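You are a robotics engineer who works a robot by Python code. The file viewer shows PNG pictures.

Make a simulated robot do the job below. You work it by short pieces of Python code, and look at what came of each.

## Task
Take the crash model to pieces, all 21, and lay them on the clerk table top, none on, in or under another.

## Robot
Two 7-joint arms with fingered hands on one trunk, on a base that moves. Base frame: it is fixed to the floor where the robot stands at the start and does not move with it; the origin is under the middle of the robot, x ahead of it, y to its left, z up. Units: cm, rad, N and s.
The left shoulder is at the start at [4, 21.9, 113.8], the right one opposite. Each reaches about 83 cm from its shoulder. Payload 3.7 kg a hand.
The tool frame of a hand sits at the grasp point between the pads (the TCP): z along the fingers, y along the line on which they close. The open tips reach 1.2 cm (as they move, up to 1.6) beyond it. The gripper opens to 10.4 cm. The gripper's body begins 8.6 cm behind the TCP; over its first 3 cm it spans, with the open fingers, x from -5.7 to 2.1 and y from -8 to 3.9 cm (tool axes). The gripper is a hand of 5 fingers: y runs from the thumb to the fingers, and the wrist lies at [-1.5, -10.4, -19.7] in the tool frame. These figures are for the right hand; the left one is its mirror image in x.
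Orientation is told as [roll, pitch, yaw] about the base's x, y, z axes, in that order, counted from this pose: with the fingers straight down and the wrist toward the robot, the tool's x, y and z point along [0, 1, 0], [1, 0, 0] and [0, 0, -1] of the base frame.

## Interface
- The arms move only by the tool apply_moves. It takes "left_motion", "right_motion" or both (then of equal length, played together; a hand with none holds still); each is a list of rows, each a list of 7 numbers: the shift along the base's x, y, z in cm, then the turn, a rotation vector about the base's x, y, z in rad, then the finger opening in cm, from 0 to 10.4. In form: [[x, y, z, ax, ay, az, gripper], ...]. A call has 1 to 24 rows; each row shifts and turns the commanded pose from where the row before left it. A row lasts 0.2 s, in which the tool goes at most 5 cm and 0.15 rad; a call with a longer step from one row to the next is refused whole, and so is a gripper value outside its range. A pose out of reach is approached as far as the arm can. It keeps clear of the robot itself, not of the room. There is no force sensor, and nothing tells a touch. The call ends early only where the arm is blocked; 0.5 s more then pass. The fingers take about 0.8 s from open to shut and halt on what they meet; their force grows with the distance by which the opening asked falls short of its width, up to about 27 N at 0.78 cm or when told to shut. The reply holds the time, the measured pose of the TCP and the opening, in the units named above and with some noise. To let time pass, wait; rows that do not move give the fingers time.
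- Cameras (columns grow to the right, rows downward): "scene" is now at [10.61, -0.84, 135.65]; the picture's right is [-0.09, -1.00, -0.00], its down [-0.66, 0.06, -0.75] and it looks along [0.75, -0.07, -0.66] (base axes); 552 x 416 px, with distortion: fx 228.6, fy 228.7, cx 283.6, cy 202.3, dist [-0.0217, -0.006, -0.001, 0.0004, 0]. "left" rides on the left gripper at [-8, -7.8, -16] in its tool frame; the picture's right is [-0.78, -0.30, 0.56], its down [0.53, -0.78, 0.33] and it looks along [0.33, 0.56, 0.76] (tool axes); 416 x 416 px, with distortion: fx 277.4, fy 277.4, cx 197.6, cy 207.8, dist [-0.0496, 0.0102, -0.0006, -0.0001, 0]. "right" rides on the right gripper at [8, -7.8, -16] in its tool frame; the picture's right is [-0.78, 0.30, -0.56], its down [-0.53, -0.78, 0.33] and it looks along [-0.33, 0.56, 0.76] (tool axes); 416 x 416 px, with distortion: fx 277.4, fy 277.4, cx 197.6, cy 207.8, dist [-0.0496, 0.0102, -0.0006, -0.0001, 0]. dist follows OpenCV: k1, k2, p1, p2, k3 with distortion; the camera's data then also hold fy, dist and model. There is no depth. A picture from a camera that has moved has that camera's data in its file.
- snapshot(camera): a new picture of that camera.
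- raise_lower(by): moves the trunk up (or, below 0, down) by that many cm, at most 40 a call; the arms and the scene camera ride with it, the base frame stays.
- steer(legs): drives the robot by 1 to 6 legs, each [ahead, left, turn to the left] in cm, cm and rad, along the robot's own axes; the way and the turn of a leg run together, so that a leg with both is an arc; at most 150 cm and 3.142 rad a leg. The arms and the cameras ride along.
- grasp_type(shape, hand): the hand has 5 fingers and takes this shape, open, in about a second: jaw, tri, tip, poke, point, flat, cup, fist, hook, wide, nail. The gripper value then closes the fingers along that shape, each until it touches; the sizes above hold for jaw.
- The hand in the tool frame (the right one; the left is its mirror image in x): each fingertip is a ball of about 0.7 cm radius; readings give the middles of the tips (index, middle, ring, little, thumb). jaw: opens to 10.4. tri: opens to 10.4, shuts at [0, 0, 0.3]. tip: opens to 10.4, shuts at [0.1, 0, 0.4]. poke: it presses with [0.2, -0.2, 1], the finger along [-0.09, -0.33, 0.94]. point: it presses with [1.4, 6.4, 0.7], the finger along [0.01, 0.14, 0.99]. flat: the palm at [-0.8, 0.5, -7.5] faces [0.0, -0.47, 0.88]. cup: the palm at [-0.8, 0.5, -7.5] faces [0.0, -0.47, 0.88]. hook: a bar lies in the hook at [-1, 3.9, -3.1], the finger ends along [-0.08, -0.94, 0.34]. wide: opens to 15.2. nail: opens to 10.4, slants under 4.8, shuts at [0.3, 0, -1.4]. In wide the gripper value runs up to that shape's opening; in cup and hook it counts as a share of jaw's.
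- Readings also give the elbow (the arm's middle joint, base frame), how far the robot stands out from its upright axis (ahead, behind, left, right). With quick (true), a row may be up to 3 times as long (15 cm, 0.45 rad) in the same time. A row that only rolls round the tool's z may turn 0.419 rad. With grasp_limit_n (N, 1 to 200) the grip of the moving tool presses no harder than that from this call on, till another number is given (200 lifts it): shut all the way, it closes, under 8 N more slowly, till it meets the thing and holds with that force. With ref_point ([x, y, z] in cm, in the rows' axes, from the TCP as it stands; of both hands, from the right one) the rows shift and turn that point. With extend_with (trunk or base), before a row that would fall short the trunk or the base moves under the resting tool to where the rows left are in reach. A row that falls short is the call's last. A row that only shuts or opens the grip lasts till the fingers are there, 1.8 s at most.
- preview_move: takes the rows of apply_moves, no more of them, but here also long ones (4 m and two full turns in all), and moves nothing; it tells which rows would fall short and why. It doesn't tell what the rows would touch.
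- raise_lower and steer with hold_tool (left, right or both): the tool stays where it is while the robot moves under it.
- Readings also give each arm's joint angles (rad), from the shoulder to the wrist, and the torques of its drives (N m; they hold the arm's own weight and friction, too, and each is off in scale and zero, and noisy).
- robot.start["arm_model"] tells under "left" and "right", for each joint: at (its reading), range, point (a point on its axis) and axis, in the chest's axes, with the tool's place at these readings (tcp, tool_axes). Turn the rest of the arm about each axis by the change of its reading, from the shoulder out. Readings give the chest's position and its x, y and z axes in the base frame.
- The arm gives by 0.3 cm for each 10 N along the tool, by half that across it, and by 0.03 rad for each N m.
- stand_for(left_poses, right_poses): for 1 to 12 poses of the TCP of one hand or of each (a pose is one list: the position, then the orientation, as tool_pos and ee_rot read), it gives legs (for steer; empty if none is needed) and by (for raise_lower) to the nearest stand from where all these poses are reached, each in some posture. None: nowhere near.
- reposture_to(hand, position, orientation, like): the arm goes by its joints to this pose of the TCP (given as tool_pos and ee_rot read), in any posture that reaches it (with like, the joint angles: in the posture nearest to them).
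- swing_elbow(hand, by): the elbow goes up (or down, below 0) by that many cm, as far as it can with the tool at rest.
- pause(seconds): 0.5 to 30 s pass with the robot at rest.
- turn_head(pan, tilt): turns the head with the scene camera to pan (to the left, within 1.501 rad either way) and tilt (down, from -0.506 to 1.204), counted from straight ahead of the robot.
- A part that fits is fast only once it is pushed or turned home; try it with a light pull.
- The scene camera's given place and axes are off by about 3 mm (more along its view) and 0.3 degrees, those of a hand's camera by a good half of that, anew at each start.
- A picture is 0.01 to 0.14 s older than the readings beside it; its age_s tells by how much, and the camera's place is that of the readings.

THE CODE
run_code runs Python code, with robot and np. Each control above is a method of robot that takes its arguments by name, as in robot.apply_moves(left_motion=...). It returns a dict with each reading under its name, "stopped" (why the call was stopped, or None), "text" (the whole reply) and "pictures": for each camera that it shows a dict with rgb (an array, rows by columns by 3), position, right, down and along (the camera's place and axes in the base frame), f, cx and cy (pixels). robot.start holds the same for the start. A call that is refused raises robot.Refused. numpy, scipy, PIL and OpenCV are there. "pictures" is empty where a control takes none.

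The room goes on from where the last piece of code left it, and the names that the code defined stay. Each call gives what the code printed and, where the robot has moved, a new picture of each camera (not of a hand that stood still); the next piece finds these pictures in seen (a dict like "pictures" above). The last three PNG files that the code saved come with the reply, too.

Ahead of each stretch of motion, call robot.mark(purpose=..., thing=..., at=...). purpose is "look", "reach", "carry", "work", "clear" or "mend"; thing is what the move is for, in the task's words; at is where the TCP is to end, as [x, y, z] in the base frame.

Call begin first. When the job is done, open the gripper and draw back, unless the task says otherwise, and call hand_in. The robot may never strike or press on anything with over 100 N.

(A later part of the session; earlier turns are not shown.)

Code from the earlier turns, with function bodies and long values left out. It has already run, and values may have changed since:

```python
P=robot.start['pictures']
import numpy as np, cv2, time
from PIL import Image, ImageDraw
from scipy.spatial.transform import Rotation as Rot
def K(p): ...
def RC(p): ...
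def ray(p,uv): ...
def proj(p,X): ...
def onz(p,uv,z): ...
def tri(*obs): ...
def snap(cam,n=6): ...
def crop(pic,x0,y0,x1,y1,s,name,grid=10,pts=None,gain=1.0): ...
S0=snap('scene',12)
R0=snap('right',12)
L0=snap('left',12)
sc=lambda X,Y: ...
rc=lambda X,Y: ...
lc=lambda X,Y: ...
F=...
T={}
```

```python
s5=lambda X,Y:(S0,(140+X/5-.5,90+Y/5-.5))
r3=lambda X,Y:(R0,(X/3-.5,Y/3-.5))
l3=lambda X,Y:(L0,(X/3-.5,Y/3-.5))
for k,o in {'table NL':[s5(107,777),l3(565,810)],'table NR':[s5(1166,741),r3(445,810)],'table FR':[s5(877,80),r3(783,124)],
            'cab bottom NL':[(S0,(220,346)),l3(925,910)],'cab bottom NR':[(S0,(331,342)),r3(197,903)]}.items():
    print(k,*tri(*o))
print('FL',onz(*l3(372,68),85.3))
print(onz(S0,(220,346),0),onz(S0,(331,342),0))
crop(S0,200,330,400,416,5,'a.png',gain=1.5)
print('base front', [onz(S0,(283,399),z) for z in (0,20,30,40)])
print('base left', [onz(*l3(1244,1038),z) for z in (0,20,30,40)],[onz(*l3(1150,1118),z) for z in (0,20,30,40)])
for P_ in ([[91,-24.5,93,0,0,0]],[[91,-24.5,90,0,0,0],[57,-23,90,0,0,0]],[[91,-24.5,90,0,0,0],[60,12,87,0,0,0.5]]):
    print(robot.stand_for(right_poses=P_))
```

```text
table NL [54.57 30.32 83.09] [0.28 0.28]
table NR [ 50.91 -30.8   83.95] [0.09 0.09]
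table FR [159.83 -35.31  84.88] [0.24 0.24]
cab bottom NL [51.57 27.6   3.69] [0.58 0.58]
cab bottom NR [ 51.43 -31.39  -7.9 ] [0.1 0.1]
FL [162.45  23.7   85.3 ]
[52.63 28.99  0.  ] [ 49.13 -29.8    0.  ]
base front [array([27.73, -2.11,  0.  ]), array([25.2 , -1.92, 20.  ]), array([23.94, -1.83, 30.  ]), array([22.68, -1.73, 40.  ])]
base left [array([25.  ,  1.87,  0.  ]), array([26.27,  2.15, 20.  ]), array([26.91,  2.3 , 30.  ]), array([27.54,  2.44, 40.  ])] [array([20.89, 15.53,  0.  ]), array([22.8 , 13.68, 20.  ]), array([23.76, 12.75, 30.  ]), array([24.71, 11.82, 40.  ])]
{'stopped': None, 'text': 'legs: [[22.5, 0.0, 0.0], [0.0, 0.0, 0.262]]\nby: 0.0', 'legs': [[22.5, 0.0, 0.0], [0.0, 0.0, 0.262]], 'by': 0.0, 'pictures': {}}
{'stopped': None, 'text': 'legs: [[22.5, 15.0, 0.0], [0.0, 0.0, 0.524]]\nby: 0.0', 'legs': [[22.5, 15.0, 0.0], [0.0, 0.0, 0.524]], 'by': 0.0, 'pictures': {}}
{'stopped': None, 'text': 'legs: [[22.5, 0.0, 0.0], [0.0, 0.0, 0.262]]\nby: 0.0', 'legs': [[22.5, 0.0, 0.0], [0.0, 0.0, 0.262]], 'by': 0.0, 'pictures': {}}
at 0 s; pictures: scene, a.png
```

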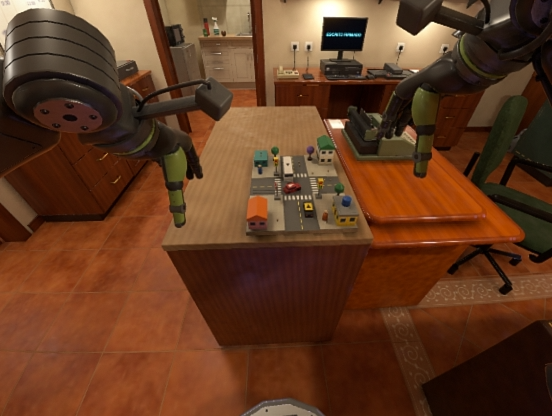

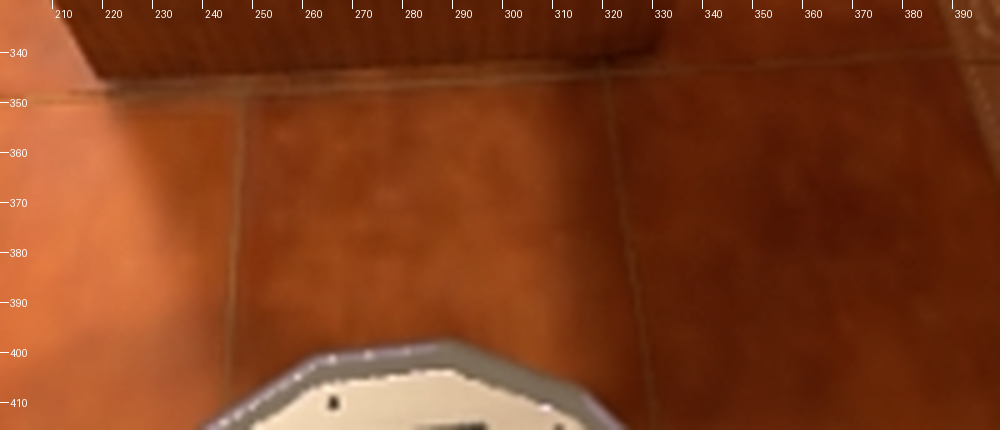

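```python
from scipy.optimize import least_squares
AM=robot.start['arm_model']
R00=np.array([[0,1,0],[1,0,0],[0,0,-1.]]).T
def Rtool(rpy): return Rot.from_euler('xyz',rpy).as_matrix()@R00
def rpy_of(R): return Rot.from_matrix(R@R00.T).as_euler('xyz')
def fk(h,q):
    m=AM[h];R=np.eye(3);t=np.zeros(3);pts=[]
    for i in range(7):
        a=np.array(m['axis'][i]);a/=np.linalg.norm(a);p=np.array(m['point'][i])
        pts.append(R@p+t)
        Ri=Rot.from_rotvec(a*(q[i]-m['at'][i])).as_matrix()
        t=t+R@(p-Ri@p);R=R@Ri
    return R@np.array(m['tcp'])+t,R@np.array(m['tool_axes']).T,np.array(pts)
def ik(h,pos,R,chest,q0=None,heading=0):
    m=AM[h];lo,hi=np.array(m['range']).T
    Rh=Rot.from_euler('z',heading).as_matrix()
    pos=Rh.T@(np.array(pos)-chest);R=Rh.T@R
    q0=np.clip(np.array(m['at'] if q0 is None else q0),lo+.02,hi-.02)
    def f(q):
        p,Rq,_=fk(h,q); return np.r_[p-pos,20*Rot.from_matrix(Rq@R.T).as_rotvec(),0.03*(q-q0)]
    r=least_squares(f,q0,bounds=(lo+.01,hi-.01),max_nfev=60)
    return r.x,np.linalg.norm(r.fun[:6])
for ch in ([21,0,113.75],[21,6,113.75],[21,6,120]):
  print('chest',ch)
  for h,p,rpy in [('right',[91,-24.6,95],[0,0,0]),('right',[91,-24.6,101],[0,0,0]),('right',[91,-19,92],[0,0,0]),('right',[57.5,-23,93],[0,0,0]),('right',[57.5,-23,102],[0,0,0]),('right',[60,10,87],[0,0,0.5]),('right',[75,12,87],[0,0,0.6]),('right',[85,10,87],[0,0,0.5]),('right',[70,24,87],[0,0,0.8]),
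                ('left',[59,2,92],[0,0,0]),('left',[91,0.4,89],[0,0,0]),('left',[91,-5,92],[0,0,-.5]),('left',[82,-9,90],[0,0,0]),('left',[82,-9,90],[0,0,-1.57]),('left',[94,22,87],[0,0,0]),('left',[60,24,87],[0,0,0])]:
    q,e=ik(h,p,Rtool(rpy),np.array(ch)); print(h,p,rpy,'err %.2f'%e,q,'elbow',fk(h,q)[2][3]+ch)
```

```text
chest [21, 0, 113.75]
right [91, -24.6, 95] [0, 0, 0] err 0.00 [ 1.41  0.51 -1.17  0.96 -2.13  1.16 -2.71] elbow [ 53.19 -35.66 110.11]
right [91, -24.6, 101] [0, 0, 0] err 0.00 [ 1.52  0.49 -1.15  0.93 -2.1   1.25 -2.75] elbow [ 53.68 -35.11 113.11]
right [91, -19, 92] [0, 0, 0] err 0.00 [ 1.38  0.42 -1.22  0.97 -2.2   1.13 -2.58] elbow [ 54.15 -32.99 108.85]
right [57.5, -23, 93] [0, 0, 0] err 0.44 [ 1.92  1.24 -2.    2.5  -2.21  1.26 -1.76] elbow [ 36.28 -51.32 117.11]
right [57.5, -23, 102] [0, 0, 0] err 0.00 [ 1.37  1.2  -0.98  2.48 -1.91  1.66 -1.96] elbow [ 37.91 -50.78 112.37]
right [60, 10, 87] [0, 0, 0.5] err 0.00 [ 1.27  0.17 -1.53  1.95 -2.47  1.46 -1.88] elbow [ 54.99 -25.4  104.56]
right [75, 12, 87] [0, 0, 0.6] err 0.00 [ 1.27  0.06 -1.38  1.32 -2.29  1.14 -2.45] elbow [ 55.29 -21.89 104.89]
right [85, 10, 87] [0, 0, 0.5] err 0.00 [ 1.33 -0.1  -1.32  0.76 -2.17  0.98 -2.74] elbow [ 55.4  -16.68 107.02]
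right [70, 24, 87] [0, 0, 0.8] err 0.00 [ 1.3  -0.25 -1.43  1.08 -2.23  1.06 -2.57] elbow [ 54.03 -12.21 105.94]
left [59, 2, 92] [0, 0, 0] err 0.00 [ 1.42  0.39 -1.51  2.24  0.82 -1.81  1.74] elbow [ 54.59  32.12 109.4 ]
left [91, 0.4, 89] [0, 0, 0] err 0.00 [ 1.45 -0.06 -1.48  0.6   0.98 -1.03  0.78] elbow [ 56.14  18.1  110.26]
left [91, -5, 92] [0, 0, -0.5] err 0.18 [ 1.5  -0.29 -1.11  0.13  1.16 -0.92 -0.12] elbow [ 54.71  11.29 112.69]
left [82, -9, 90] [0, 0, 0] err 0.00 [ 1.47 -0.08 -1.54  1.    0.87 -1.27  1.18] elbow [ 56.09  17.42 110.63]
left [82, -9, 90] [0, 0, -1.57] err 0.80 [ 1.48 -0.28 -1.31  0.13  1.89 -1.26 -1.27] elbow [ 54.73  11.48 111.68]
left [94, 22, 87] [0, 0, 0] err 0.00 [ 1.39  0.32 -1.36  0.63  1.12 -0.91  0.38] elbow [ 55.05  30.19 108.61]
left [60, 24, 87] [0, 0, 0] err 0.00 [ 1.23  1.25 -1.51  2.4   0.69 -1.25  1.29] elbow [ 36.16  51.39 109.99]
chest [21, 6, 113.75]
right [91, -24.6, 95] [0, 0, 0] err 0.00 [ 1.4   0.58 -1.13  0.9  -2.07  1.13 -2.86] elbow [ 52.11 -31.7  110.14]
right [91, -24.6, 101] [0, 0, 0] err 0.00 [ 1.51  0.56 -1.12  0.86 -2.05  1.23 -2.89] elbow [ 52.65 -31.15 113.13]
right [91, -19, 92] [0, 0, 0] err 0.00 [ 1.36  0.51 -1.18  0.96 -2.14  1.1  -2.7 ] elbow [ 52.89 -29.83 108.71]
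right [57.5, -23, 93] [0, 0, 0] err 0.00 [ 1.24  1.51 -1.28  2.47 -2.17  1.21 -2.07] elbow [ 28.69 -47.4  113.11]
right [57.5, -23, 102] [0, 0, 0] err 0.00 [ 1.42  1.46 -1.06  2.43 -1.83  1.45 -2.18] elbow [ 30.11 -47.2  114.04]
right [60, 10, 87] [0, 0, 0.5] err 0.00 [ 1.21  0.37 -1.48  2.1  -2.48  1.46 -1.95] elbow [ 53.26 -25.44 103.44]
right [75, 12, 87] [0, 0, 0.6] err 0.00 [ 1.25  0.24 -1.36  1.48 -2.27  1.14 -2.49] elbow [ 54.61 -21.54 104.4 ]
right [85, 10, 87] [0, 0, 0.5] err 0.00 [ 1.31  0.09 -1.32  0.98 -2.15  1.   -2.73] elbow [ 55.65 -16.93 106.29]
right [70, 24, 87] [0, 0, 0.8] err 0.00 [ 1.33 -0.04 -1.49  1.33 -2.19  1.06 -2.49] elbow [ 55.56 -12.71 106.52]
left [59, 2, 92] [0, 0, 0] err 0.00 [ 1.45  0.18 -1.54  2.09  0.84 -1.82  1.8 ] elbow [ 56.12  31.8  110.  ]
left [91, 0.4, 89] [0, 0, 0] err 0.46 [ 1.45 -0.37 -1.28  0.13  0.86 -0.94  0.63] elbow [ 53.49  14.57 111.1 ]
left [91, -5, 92] [0, 0, -0.5] err 1.82 [ 1.49 -0.37 -1.18  0.13  1.14 -0.85  0.  ] elbow [ 53.62  14.63 112.41]
left [82, -9, 90] [0, 0, 0] err 0.00 [ 1.47 -0.32 -1.53  0.68  0.88 -1.22  1.12] elbow [ 54.12  16.07 110.84]
left [82, -9, 90] [0, 0, -1.57] err 2.31 [ 1.49 -0.36 -1.51  0.13  2.07 -1.14 -1.21] elbow [ 53.65  14.81 111.61]
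left [94, 22, 87] [0, 0, 0] err 0.00 [ 1.39  0.21 -1.37  0.61  1.05 -0.93  0.49] elbow [ 55.78  32.76 108.62]
left [60, 24, 87] [0, 0, 0] err 0.00 [ 1.23  1.02 -1.51  2.4   0.65 -1.44  1.43] elbow [ 42.21  53.88 107.88]
chest [21, 6, 120]
right [91, -24.6, 95] [0, 0, 0] err 0.00 [ 1.3   0.57 -1.15  0.88 -2.09  1.01 -2.85] elbow [ 51.72 -31.47 113.61]
right [91, -24.6, 101] [0, 0, 0] err 0.00 [ 1.4   0.58 -1.13  0.9  -2.07  1.12 -2.86] elbow [ 52.09 -31.7  116.27]
right [91, -19, 92] [0, 0, 0] err 0.00 [ 1.27  0.49 -1.21  0.91 -2.17  0.98 -2.69] elbow [ 52.54 -29.25 112.25]
right [57.5, -23, 93] [0, 0, 0] err 0.00 [ 1.08  1.48 -1.4   2.43 -2.44  1.09 -1.97] elbow [ 29.31 -47.26 118.1 ]
right [57.5, -23, 102] [0, 0, 0] err 0.00 [ 1.3   1.51 -1.22  2.47 -2.06  1.28 -2.11] elbow [ 28.79 -47.39 119.71]
right [60, 10, 87] [0, 0, 0.5] err 0.00 [ 1.22  0.37 -1.69  2.03 -2.59  1.29 -1.84] elbow [ 53.16 -25.5  109.47]
right [75, 12, 87] [0, 0, 0.6] err 0.00 [ 1.14  0.23 -1.39  1.41 -2.36  1.03 -2.49] elbow [ 53.5  -21.07 107.46]
right [85, 10, 87] [0, 0, 0.5] err 0.00 [ 1.21  0.06 -1.33  0.88 -2.2   0.89 -2.76] elbow [ 54.76 -15.8  109.48]
right [70, 24, 87] [0, 0, 0.8] err 0.00 [ 1.22 -0.05 -1.54  1.25 -2.28  0.96 -2.5 ] elbow [ 54.49 -12.26 109.34]
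left [59, 2, 92] [0, 0, 0] err 0.00 [ 1.32  0.19 -1.65  2.05  0.67 -1.75  1.81] elbow [ 55.29  32.06 112.09]
left [91, 0.4, 89] [0, 0, 0] err 1.10 [ 1.36 -0.36 -1.54  0.13  1.03 -0.81  0.7 ] elbow [ 53.09  14.79 114.06]
left [91, -5, 92] [0, 0, -0.5] err 2.26 [ 1.4  -0.37 -1.4   0.13  1.3  -0.72  0.02] elbow [ 53.33  14.74 115.44]
left [82, -9, 90] [0, 0, 0] err 0.00 [ 1.36 -0.36 -1.61  0.58  0.85 -1.1   1.14] elbow [ 53.18  14.94 114.11]
left [82, -9, 90] [0, 0, -1.57] err 2.82 [ 1.38 -0.36 -1.46  0.13  1.98 -1.05 -1.27] elbow [ 53.28  14.91 114.71]
left [94, 22, 87] [0, 0, 0] err 0.00 [ 1.31  0.13 -1.4   0.44  1.08 -0.79  0.43] elbow [ 55.54  30.18 112.29]
left [60, 24, 87] [0, 0, 0] err 0.00 [ 1.11  0.99 -1.61  2.32  0.45 -1.34  1.48] elbow [ 41.83  53.4  111.51]
at 0 s; pictures: none, as the robot has not moved
```

```python
def show(r,keys=('stopped','time_s','left_tool_pos','left_ee_rot','left_opening','right_tool_pos','right_ee_rot','right_opening')):
    for k in keys: print(k,r.get(k))
robot.mark(purpose='reach',thing='crash model',at=[61.5,-21,118])
r=robot.steer(legs=[[20.5,1.0,0]])
print(r['text'])
S1=snap('scene',10);R1=snap('right',10);L1=snap('left',10)
crop(S1,190,150,410,350,5,'a.png',gain=1.3)
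crop(R1,0,0,416,416,3,'b.png',gain=1.2,grid=20)
crop(L1,0,0,416,416,3,'c.png',gain=1.2,grid=20)
```

```text
time_s: 2.4
left_tool_pos: [61.65, 12.55, 111.74]
left_ee_rot: [-0.001, 0.003, 0.0]
left_opening: 10.36
left_shape: jaw
left_fingertips: [[-0.63, 5.78, 0.24], [1.08, 5.95, 0.34], [2.83, 6.03, 0.1], [4.37, 5.72, -1.92], [-0.06, -5.89, 0.27]]
left_joint angles: [1.78, 0.668, -1.126, 2.136, 1.361, -1.883, 1.36]
left_joint torques: [13.43, -0.55, 5.34, -2.21, -0.62, 0.11, 0.05]
left_elbow: [50.15, 41.09, 120.14]
right_tool_pos: [61.78, -21.06, 118.11]
right_ee_rot: [0.0, 0.002, -0.001]
right_opening: 10.35
right_shape: jaw
right_fingertips: [[0.64, 5.81, 0.31], [-1.08, 5.9, 0.36], [-2.8, 5.9, -0.02], [-4.28, 5.71, -1.82], [-0.05, -5.91, 0.15]]
right_joint angles: [1.745, 0.86, -0.85, 2.019, -1.709, 2.011, -2.124]
right_joint torques: [11.1, 0.09, 4.6, -1.37, -0.53, -0.26, 0.01]
right_elbow: [45.82, -44.07, 118.76]
trunk travel left (down, up): [-37.5, 9.6]
robot x, y, heading: [21.06, 1.04, 0.001]
stands out: [48.7, 35.9, 47.4, 52.8]
chest position: [20.84, 0.87, 113.71]
chest axes: [[1.0, -0.0013, -0.0022], [0.0013, 1.0, 0.0004], [0.0022, -0.0004, 1.0]]
head pan, tilt: [-0.094, 0.721]
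at 2 s; pictures: scene, right, left, a.png, b.png, c.png
```

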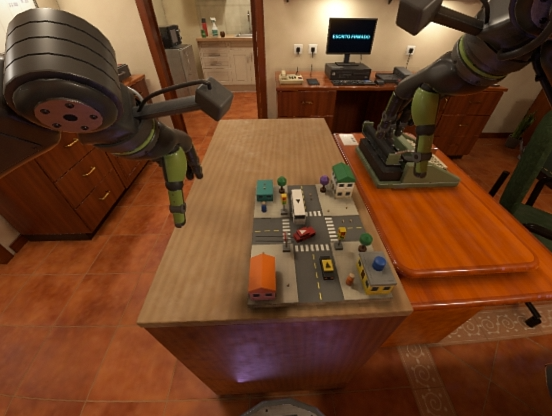

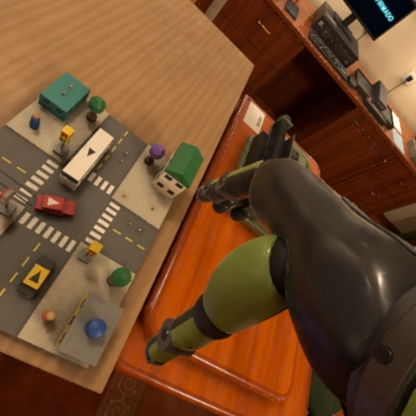

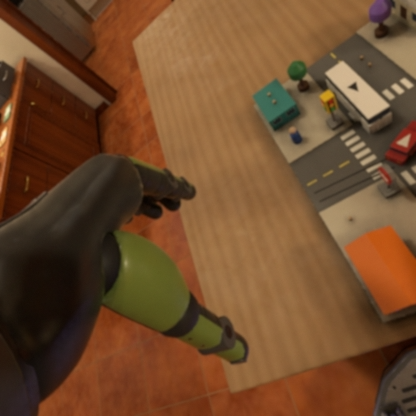

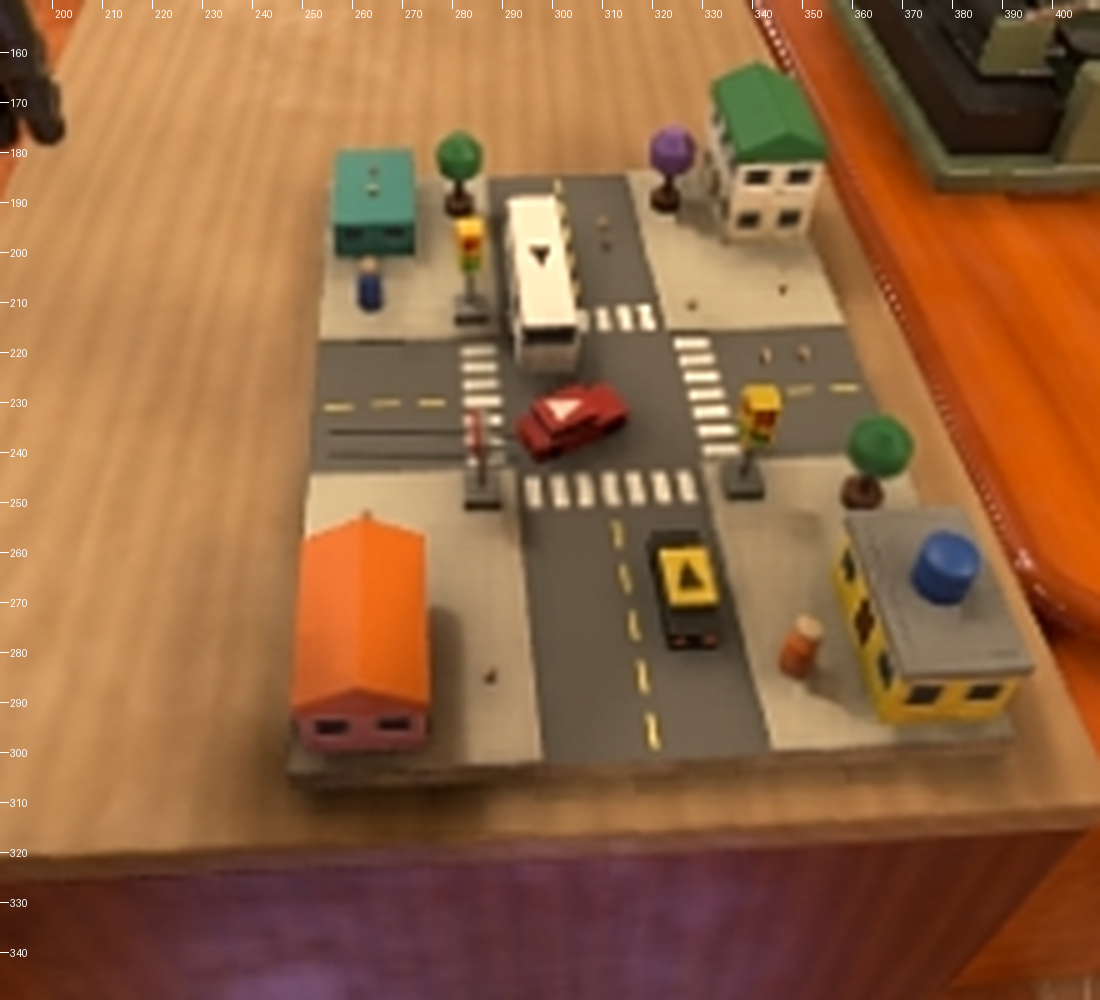

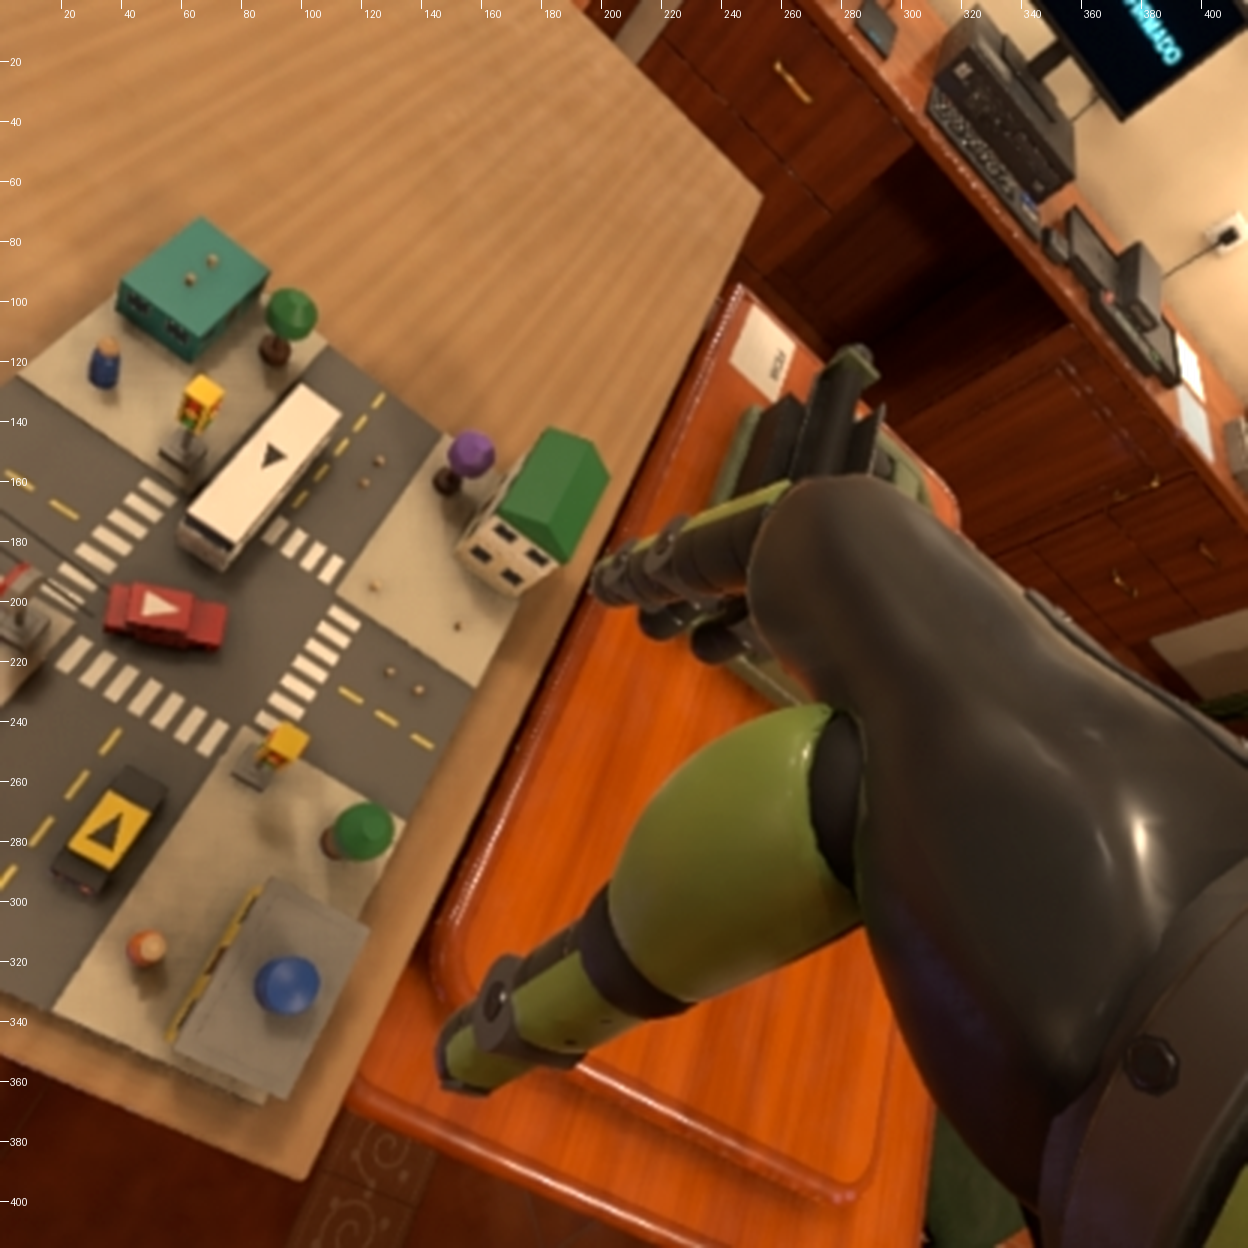

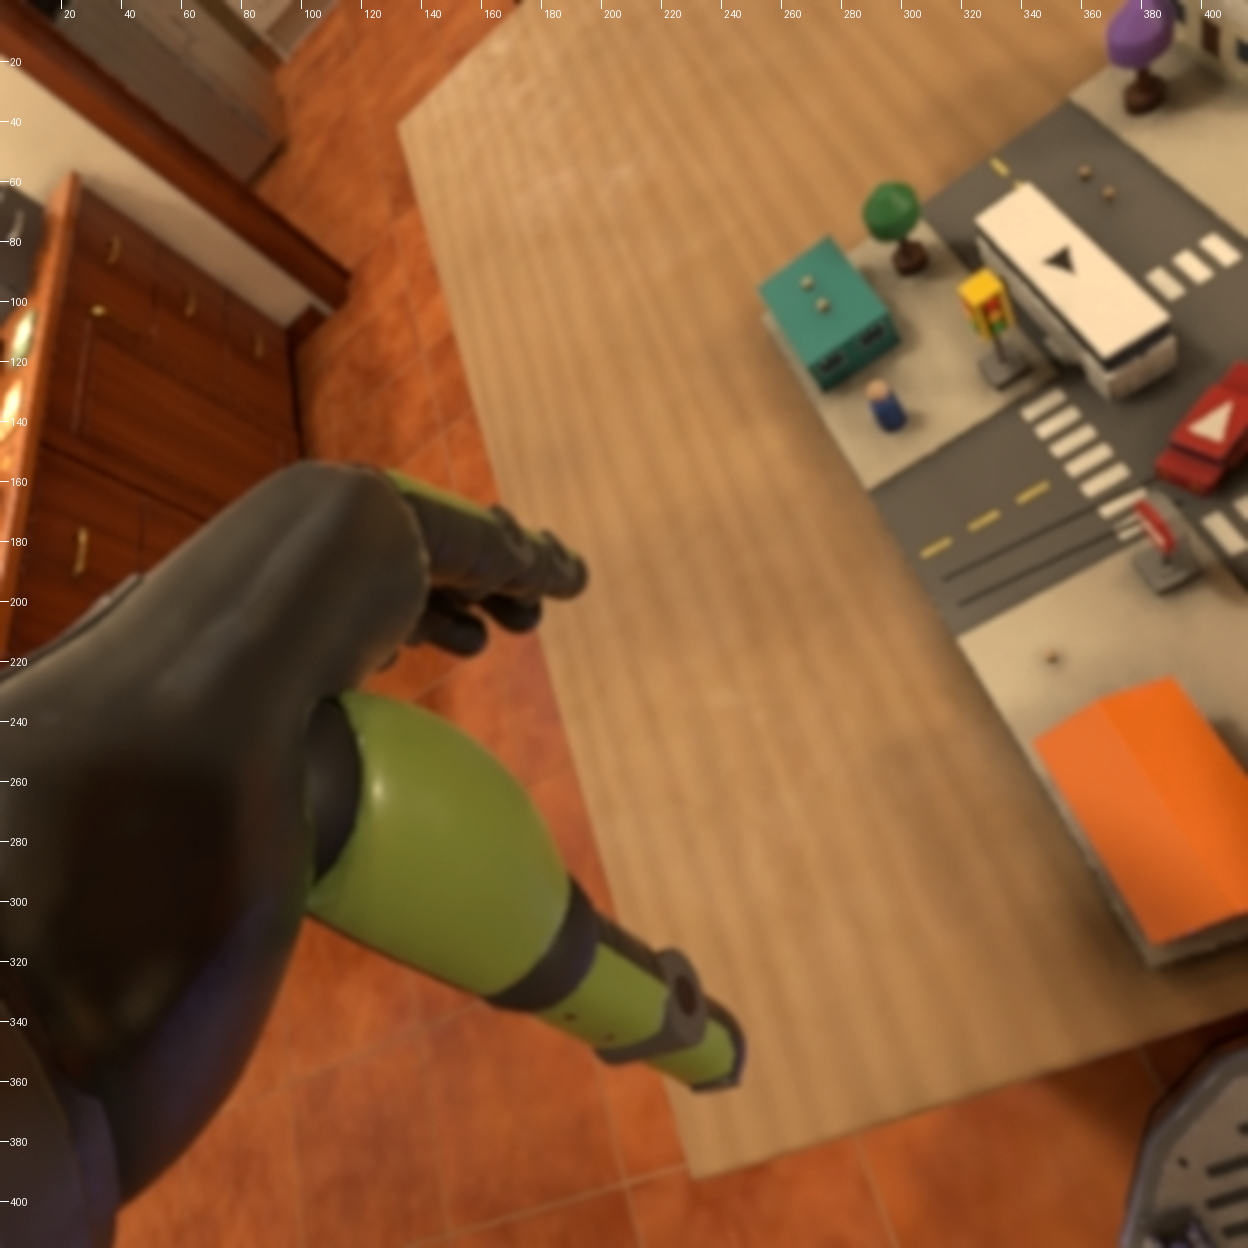

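```python
def ortho(p,z,x0=48,x1=100,y0=-32,y1=10,res=0.05):
    xs=np.arange(x1,x0,-res);ys=np.arange(y1,y0,-res)
    Xg,Yg=np.meshgrid(xs,ys,indexing='ij')
    c=(np.stack([Xg,Yg,np.full_like(Xg,z)],-1)-p['position'])@RC(p).T
    a=c[...,0]/c[...,2];b=c[...,1]/c[...,2];r2=a*a+b*b;k1,k2,p1,p2,k3=p['dist']
    f=1+k1*r2+k2*r2*r2
    u=p['f']*(a*f+2*p1*a*b+p2*(r2+2*a*a))+p['cx'];v=p['fy']*(b*f+p1*(r2+2*b*b)+2*p2*a*b)+p['cy']
    bad=(c[...,2]<1)|(r2>3);u[bad]=-10
    return cv2.remap(p['rgb'],u.astype(np.float32),v.astype(np.float32),cv2.INTER_CUBIC)
V={'S0':S0,'R0':R0,'L0':L0,'S1':S1,'R1':R1,'L1':L1}
O={k:ortho(p,86.5) for k,p in V.items()}
im=np.vstack([np.hstack([O['S0'],O['R0'],O['L0']]),np.hstack([O['S1'],O['R1'],O['L1']])])
Image.fromarray(np.clip(im*1.25,0,255).astype(np.uint8)).resize((1680,1386),Image.LANCZOS).save('a.png')
```

```text
at 2 s; pictures: a.png
```

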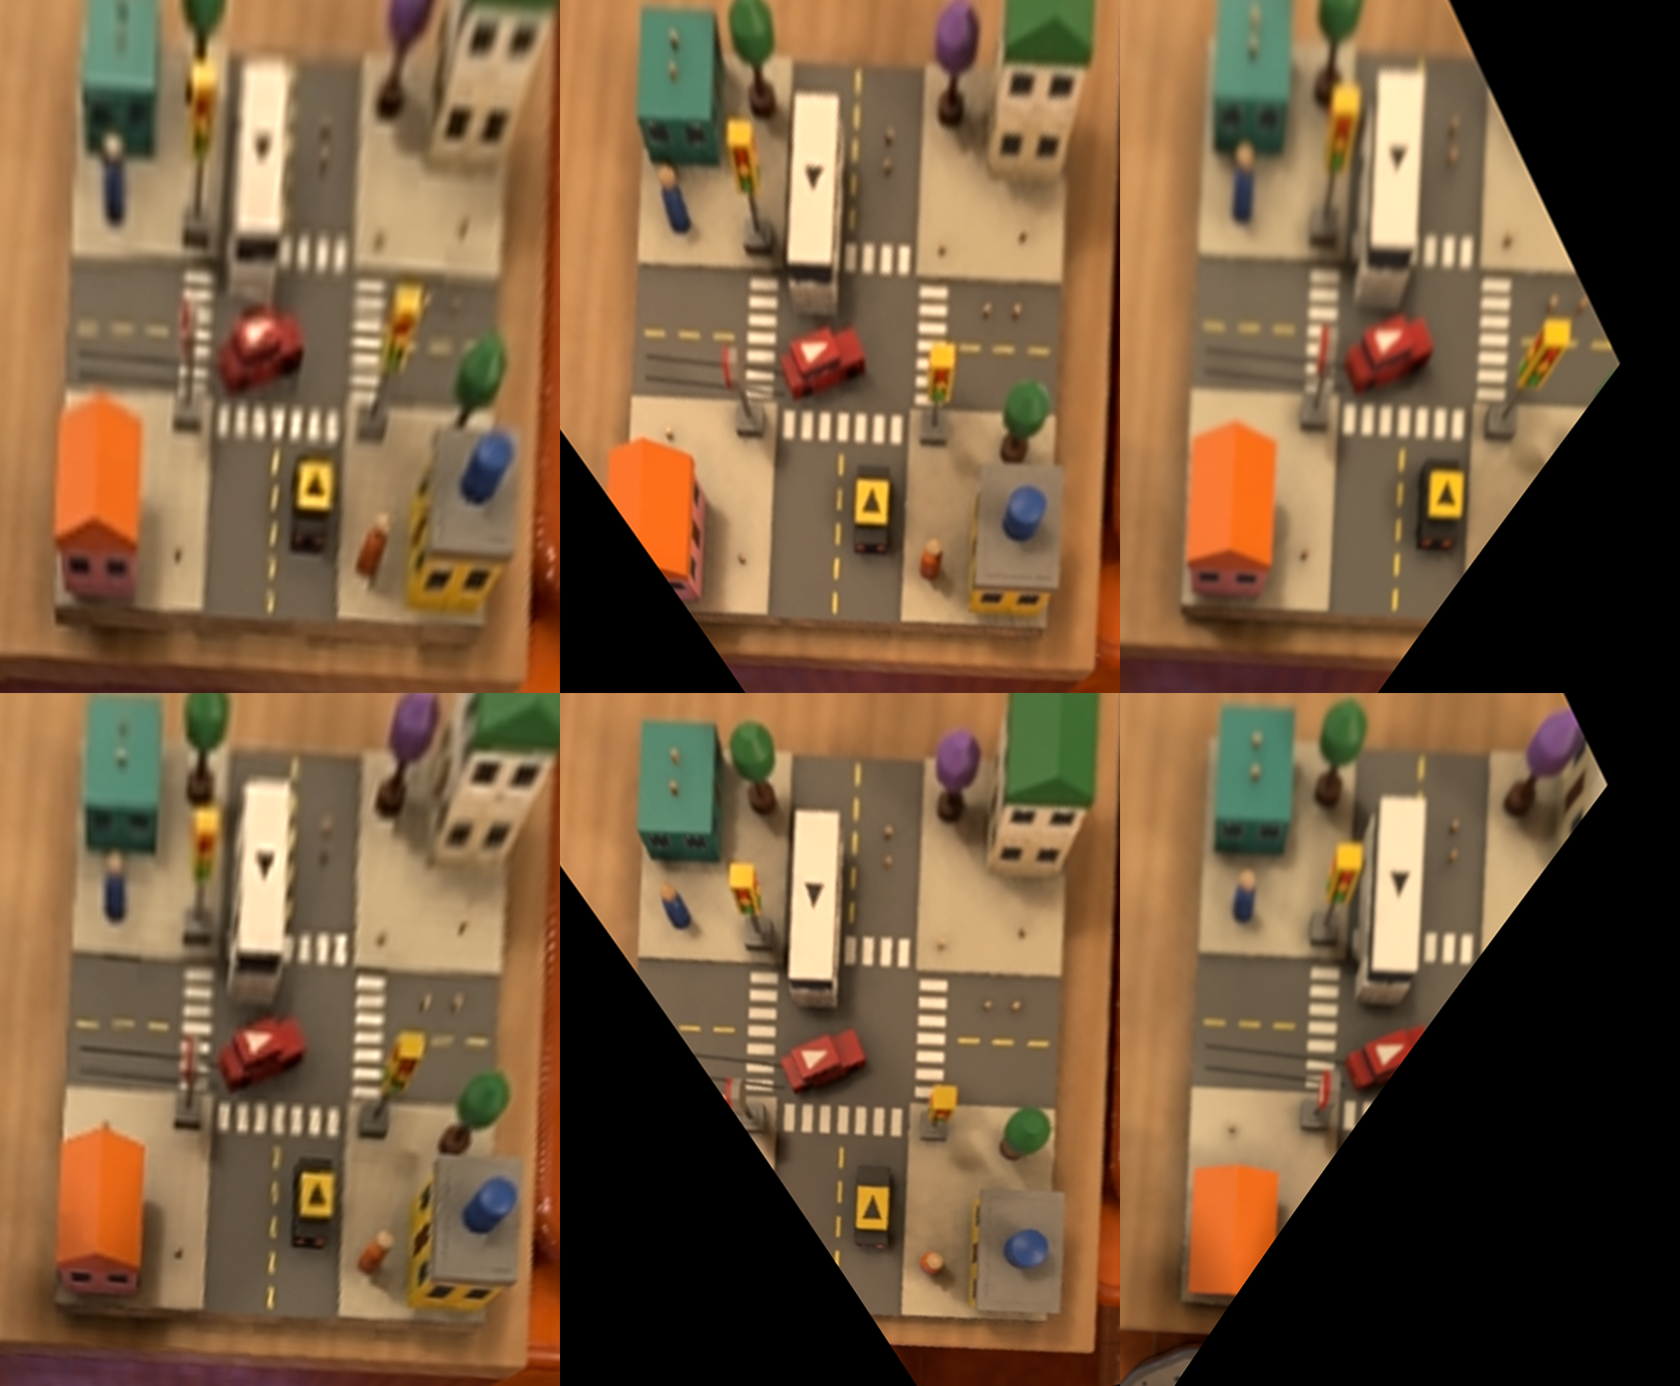

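```python
from scipy import ndimage as ndi
def blobs(p,z=86.5,res=0.05):
    o=ortho(p,z,res=res).astype(float)
    g=o[...,0]*.5+o[...,1]*.5
    bg=ndi.grey_opening(ndi.gaussian_filter(g,1),size=(25,25))
    th=g-bg
    m=(th>0.5*ndi.maximum_filter(th,size=21))&(th>25)&(g>1)
    lab,n=ndi.label(m);out=[]
    for i,s in enumerate(ndi.find_objects(lab)):
        mm=lab[s]==i+1;w=th[s]*mm
        hx=(s[0].stop-s[0].start)*res;hy=(s[1].stop-s[1].start)*res
        if not(1.2<max(hx,hy)<2.7 and min(hx,hy)<1.25): continue
        cy,cx=ndi.center_of_mass(w)
        out.append([100-(s[0].start+cy)*res,10-(s[1].start+cx)*res,hx,hy])
    return np.array(out)
B={k:blobs(p) for k,p in V.items()}
ims=[]
for k in V:
    im=Image.fromarray(O[k]);d=ImageDraw.Draw(im)
    for b in B[k]:
        X=(10-b[1])/.05;Y=(100-b[0])/.05;d.ellipse([X-5,Y-5,X+5,Y+5],fill=(0,0,255))
    ims.append(np.array(im))
Image.fromarray(np.vstack([np.hstack(ims[:3]),np.hstack(ims[3:])])).resize((1680,1386),Image.LANCZOS).save('a.png')
print(B['R1'])
```

```text
[[ 94.51  -6.72   2.45   1.15]
 [ 93.88 -12.31   1.55   0.4 ]
 [ 92.51  -3.79   1.85   0.65]
 [ 92.03  -6.74   2.15   1.05]
 [ 91.31 -12.19   1.55   0.45]
 [ 90.35 -28.8    2.     1.1 ]
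 [ 88.81 -12.09   1.6    0.35]
 [ 86.19 -11.98   1.4    0.3 ]
 [ 85.25  -7.98   1.3    1.05]
 [ 85.18 -10.12   1.25   1.1 ]
 [ 83.61 -11.87   1.3    0.3 ]
 [ 80.71 -11.81   1.95   0.75]
 [ 80.65 -13.09   2.05   0.8 ]
 [ 80.6  -14.45   2.05   0.85]
 [ 80.51 -15.76   2.05   0.8 ]
 [ 80.19  -4.58   0.85   1.9 ]
 [ 79.66   4.46   1.5    1.05]
 [ 78.63  -5.24   0.8    2.  ]
 [ 78.07 -18.     0.8    2.05]
 [ 77.79 -10.58   1.8    0.4 ]
 [ 77.32  -5.21   0.8    2.  ]
 [ 76.76 -17.94   0.85   2.05]
 [ 75.97  -5.16   0.8    2.05]
 [ 75.4  -17.88   0.85   2.05]
 [ 74.87   0.29   0.4    1.55]
 [ 74.64  -5.11   0.85   2.05]
 [ 74.75  -2.27   0.4    1.55]
 [ 74.08 -17.8    0.85   2.1 ]
 [ 73.94 -20.65   0.4    1.55]
 [ 73.81 -23.19   0.4    1.55]
 [ 73.7  -25.84   0.45   1.55]
 [ 73.29  -5.03   0.8    2.05]
 [ 72.72 -17.75   0.8    2.05]
 [ 71.97  -0.79   1.3    0.9 ]
 [ 71.84  -4.9    0.6    2.  ]
 [ 71.4  -17.71   0.85   2.05]
 [ 70.29  -3.1    1.6    0.9 ]
 [ 70.87  -5.19   0.4    1.95]
 [ 70.36  -4.78   0.45   1.95]
 [ 70.07 -17.19   0.8    1.25]
 [ 68.18  -7.19   2.05   0.8 ]
 [ 68.07  -8.53   2.05   0.85]
 [ 68.02  -9.86   2.05   0.85]
 [ 67.99 -11.21   2.05   0.85]
 [ 67.92 -12.53   2.1    0.8 ]
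 [ 67.86 -13.89   2.05   0.8 ]
 [ 67.8  -15.22   2.05   0.85]
 [ 65.17 -11.07   1.5    0.35]
 [ 62.59 -10.96   1.6    0.35]
 [ 59.97 -10.85   1.5    0.35]
 [ 53.53 -20.35   0.8    1.25]
 [ 52.25 -14.21   1.5    1.  ]]
at 2 s; pictures: a.png
```

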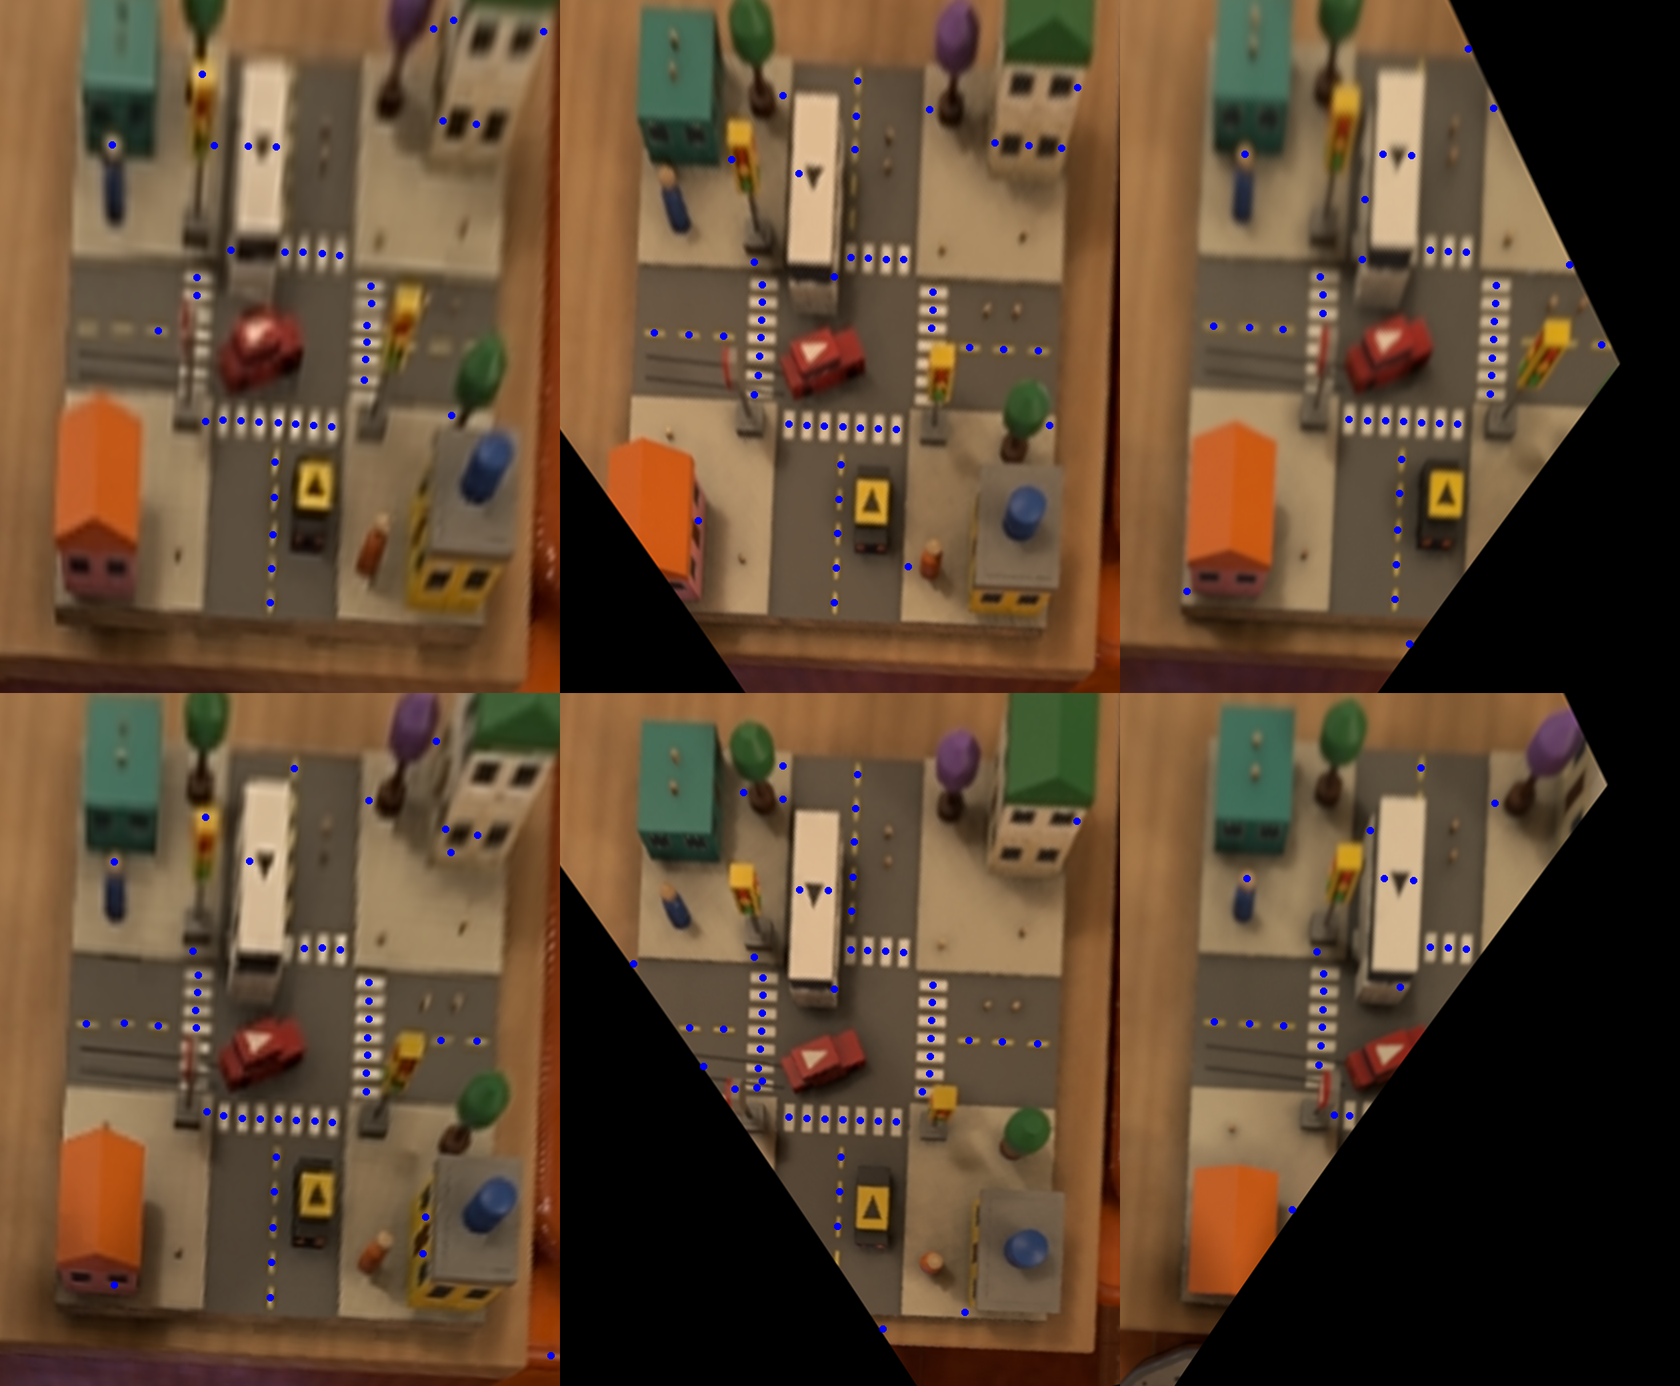

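```python
def marks(dz=6.35,sz=1.337,d0=9.15,ds=2.6):
    M=[]
    for i in range(-3,4):
        M+= [(-dz,i*sz),(dz,i*sz),(i*sz,dz),(i*sz,-dz)]
    for k in range(5): M+=[(-(d0+ds*k),0),(d0+ds*k,0)]
    for k in range(3): M+=[(0,-(d0+ds*k)),(0,d0+ds*k)]
    return np.array(M)
def b2w(uv,bp):
    c,s=np.cos(bp[3]),np.sin(bp[3]);uv=np.atleast_2d(uv)
    return np.c_[bp[0]+c*uv[:,0]-s*uv[:,1],bp[1]+s*uv[:,0]+c*uv[:,1],np.full(len(uv),bp[2])+(uv[:,2] if uv.shape[1]>2 else 0)]
BP=np.array([74.3,-11.48,86.5,np.radians(-2.55)])
def match(p,bp=None,z=None,tol=0.6):
    bp=BP if bp is None else bp
    b=blobs(p,bp[2]);W=b2w(marks(),bp)[:,:2]
    if len(b)==0: return np.zeros(0,int),np.zeros((0,2))
    off=np.zeros(2)
    for t in (tol,0.35,0.25):
        D=np.linalg.norm(b[:,None,:2]-off-W[None],axis=2);j=D.argmin(1);ok=D.min(1)<t
        if ok.sum()==0: return np.zeros(0,int),np.zeros((0,2))
        off=np.median(b[ok,:2]-W[j[ok]],0)
    return j[ok],proj(p,np.c_[b[ok,:2],np.full(ok.sum(),bp[2])])
def corr(p,e):
    q=dict(p);R=RC(p)
    q['position']=p['position']+R.T@e[:3]
    R2=Rot.from_rotvec(e[3:6]).as_matrix()@R
    q['right'],q['down'],q['along']=R2
    return q
CAMS={'S':0,'R':1,'L':2}
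OBS={k:match(p) for k,p in V.items()}
print({k:len(o[0]) for k,o in OBS.items()})
def BA(V,OBS,x0=None,ties=[]):
    keys=list(V)
    def f(x):
        bp=x[:4];M=b2w(marks(*x[4:8]),bp);E=x[8:26].reshape(3,6);sh=x[26:29];res=[]
        PV=x[29:29+6*len(keys)].reshape(-1,6)
        C={}
        for n,k in enumerate(keys):
            p=corr(V[k],E[CAMS[k[0]]]+PV[n])
            if k[1:]=='0': p['position']=p['position']+sh
            C[k]=p
            j,uv=OBS[k]
            if len(j): res.append(((proj(p,M[j])-uv)/0.25).ravel())
        for t in ties:
            X,e=tri(*[(C[k],uv) for k,uv in t])
            for k,uv in t: res.append((proj(C[k],X)[0]-uv)/0.6)
        res+= [E[0]/np.array([.25,.25,.4,.005,.005,.005]),E[1]/np.array([.14,.14,.2,.003,.003,.003]),E[2]/np.array([.14,.14,.2,.003,.003,.003]),sh/np.array([.1,.1,.02])]
        res.append((PV/np.array([.03,.03,.03,.001,.001,.001])).ravel())
        return np.concatenate(res)
    x=np.r_[BP,6.35,1.337,9.15,2.6,np.zeros(21+6*len(keys))]
    r=least_squares(f,x,loss='soft_l1',x_scale='jac')
    cov=np.linalg.inv(r.jac.T@r.jac)
    return r.x,np.sqrt(np.diag(cov)),r
x,sd,r=BA(V,OBS)
np.set_printoptions(precision=3)
print(x[:8],sd[:8]);print(x[8:26].reshape(3,6));print(sd[8:26].reshape(3,6));print(x[26:29],np.sqrt(np.mean(r.fun**2)))
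```

```text
{'S0': 19, 'R0': 34, 'L0': 28, 'S1': 27, 'R1': 36, 'L1': 13}
[ 74.291 -11.43   86.706  -0.047   6.393   1.346   9.219   2.6  ] [0.21  0.149 0.291 0.002 0.034 0.008 0.05  0.015]
[[ 0.095  0.018  0.454  0.    -0.004  0.003]
 [ 0.027 -0.125 -0.331  0.002 -0.001 -0.001]
 [ 0.102  0.06   0.046  0.003 -0.001  0.001]]
[[0.19  0.184 0.234 0.002 0.003 0.003]
 [0.121 0.15  0.194 0.002 0.002 0.002]
 [0.153 0.128 0.175 0.002 0.002 0.002]]
[-0.021 -0.    -0.   ] 0.5593454631886072
at 2 s; pictures: none, as the robot has not moved
```

```python
BP=x[:4].copy();MK=x[4:8].copy();E=x[8:26].reshape(3,6).copy()
def cc(p,cam): return corr(p,E[{'scene':0,'right':1,'left':2,'S':0,'R':1,'L':2}[cam]])
robot.mark(purpose='reach',thing='crash model pieces',at=[61.7,-21,118])
r=robot.grasp_type(shape='tip',hand='right')
r=robot.grasp_type(shape='tip',hand='left')
print(r['text'])
C={k:cc(p,k[0]) for k,p in V.items()}
crop(R1,0,60,210,400,4,'b.png',gain=1.3)
crop(L1,230,0,416,340,4,'c.png',gain=1.3)
```

```text
time_s: 4.2
left_tool_pos: [61.6, 12.56, 111.77]
left_ee_rot: [-0.001, 0.001, 0.0]
left_opening: 10.19
left_shape: tip
left_fingertips: [[-0.01, 5.64, 0.29], [0.9, -0.26, -4.33], [2.48, -0.73, -5.06], [3.64, -0.91, -5.47], [-0.06, -5.89, 0.27]]
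left_joint angles: [1.78, 0.668, -1.126, 2.136, 1.361, -1.883, 1.358]
left_joint torques: [13.0, -0.92, 5.04, -2.59, -0.69, 0.24, -0.04]
left_elbow: [49.96, 41.11, 119.97]
right_tool_pos: [61.61, -21.07, 118.25]
right_ee_rot: [0.0, 0.002, -0.001]
right_opening: 9.8
right_shape: tip
right_fingertips: [[-0.01, 5.83, 0.15], [-0.88, -0.32, -4.71], [-2.43, -0.71, -5.39], [-3.54, -0.94, -6.21], [0.03, -6.0, 0.18]]
right_joint angles: [1.745, 0.86, -0.85, 2.019, -1.709, 2.011, -2.124]
right_joint torques: [10.93, -0.29, 4.23, -1.12, -0.63, -0.39, -0.01]
right_elbow: [45.82, -44.07, 118.76]
trunk travel left (down, up): [-37.5, 9.6]
robot x, y, heading: [21.05, 1.04, 0.001]
stands out: [47.8, 35.9, 47.4, 52.8]
chest position: [20.76, 0.82, 113.7]
chest axes: [[1.0, -0.0013, -0.0017], [0.0013, 1.0, 0.0004], [0.0017, -0.0004, 1.0]]
head pan, tilt: [-0.094, 0.721]
at 4 s; pictures: scene, right, b.png, c.png
```

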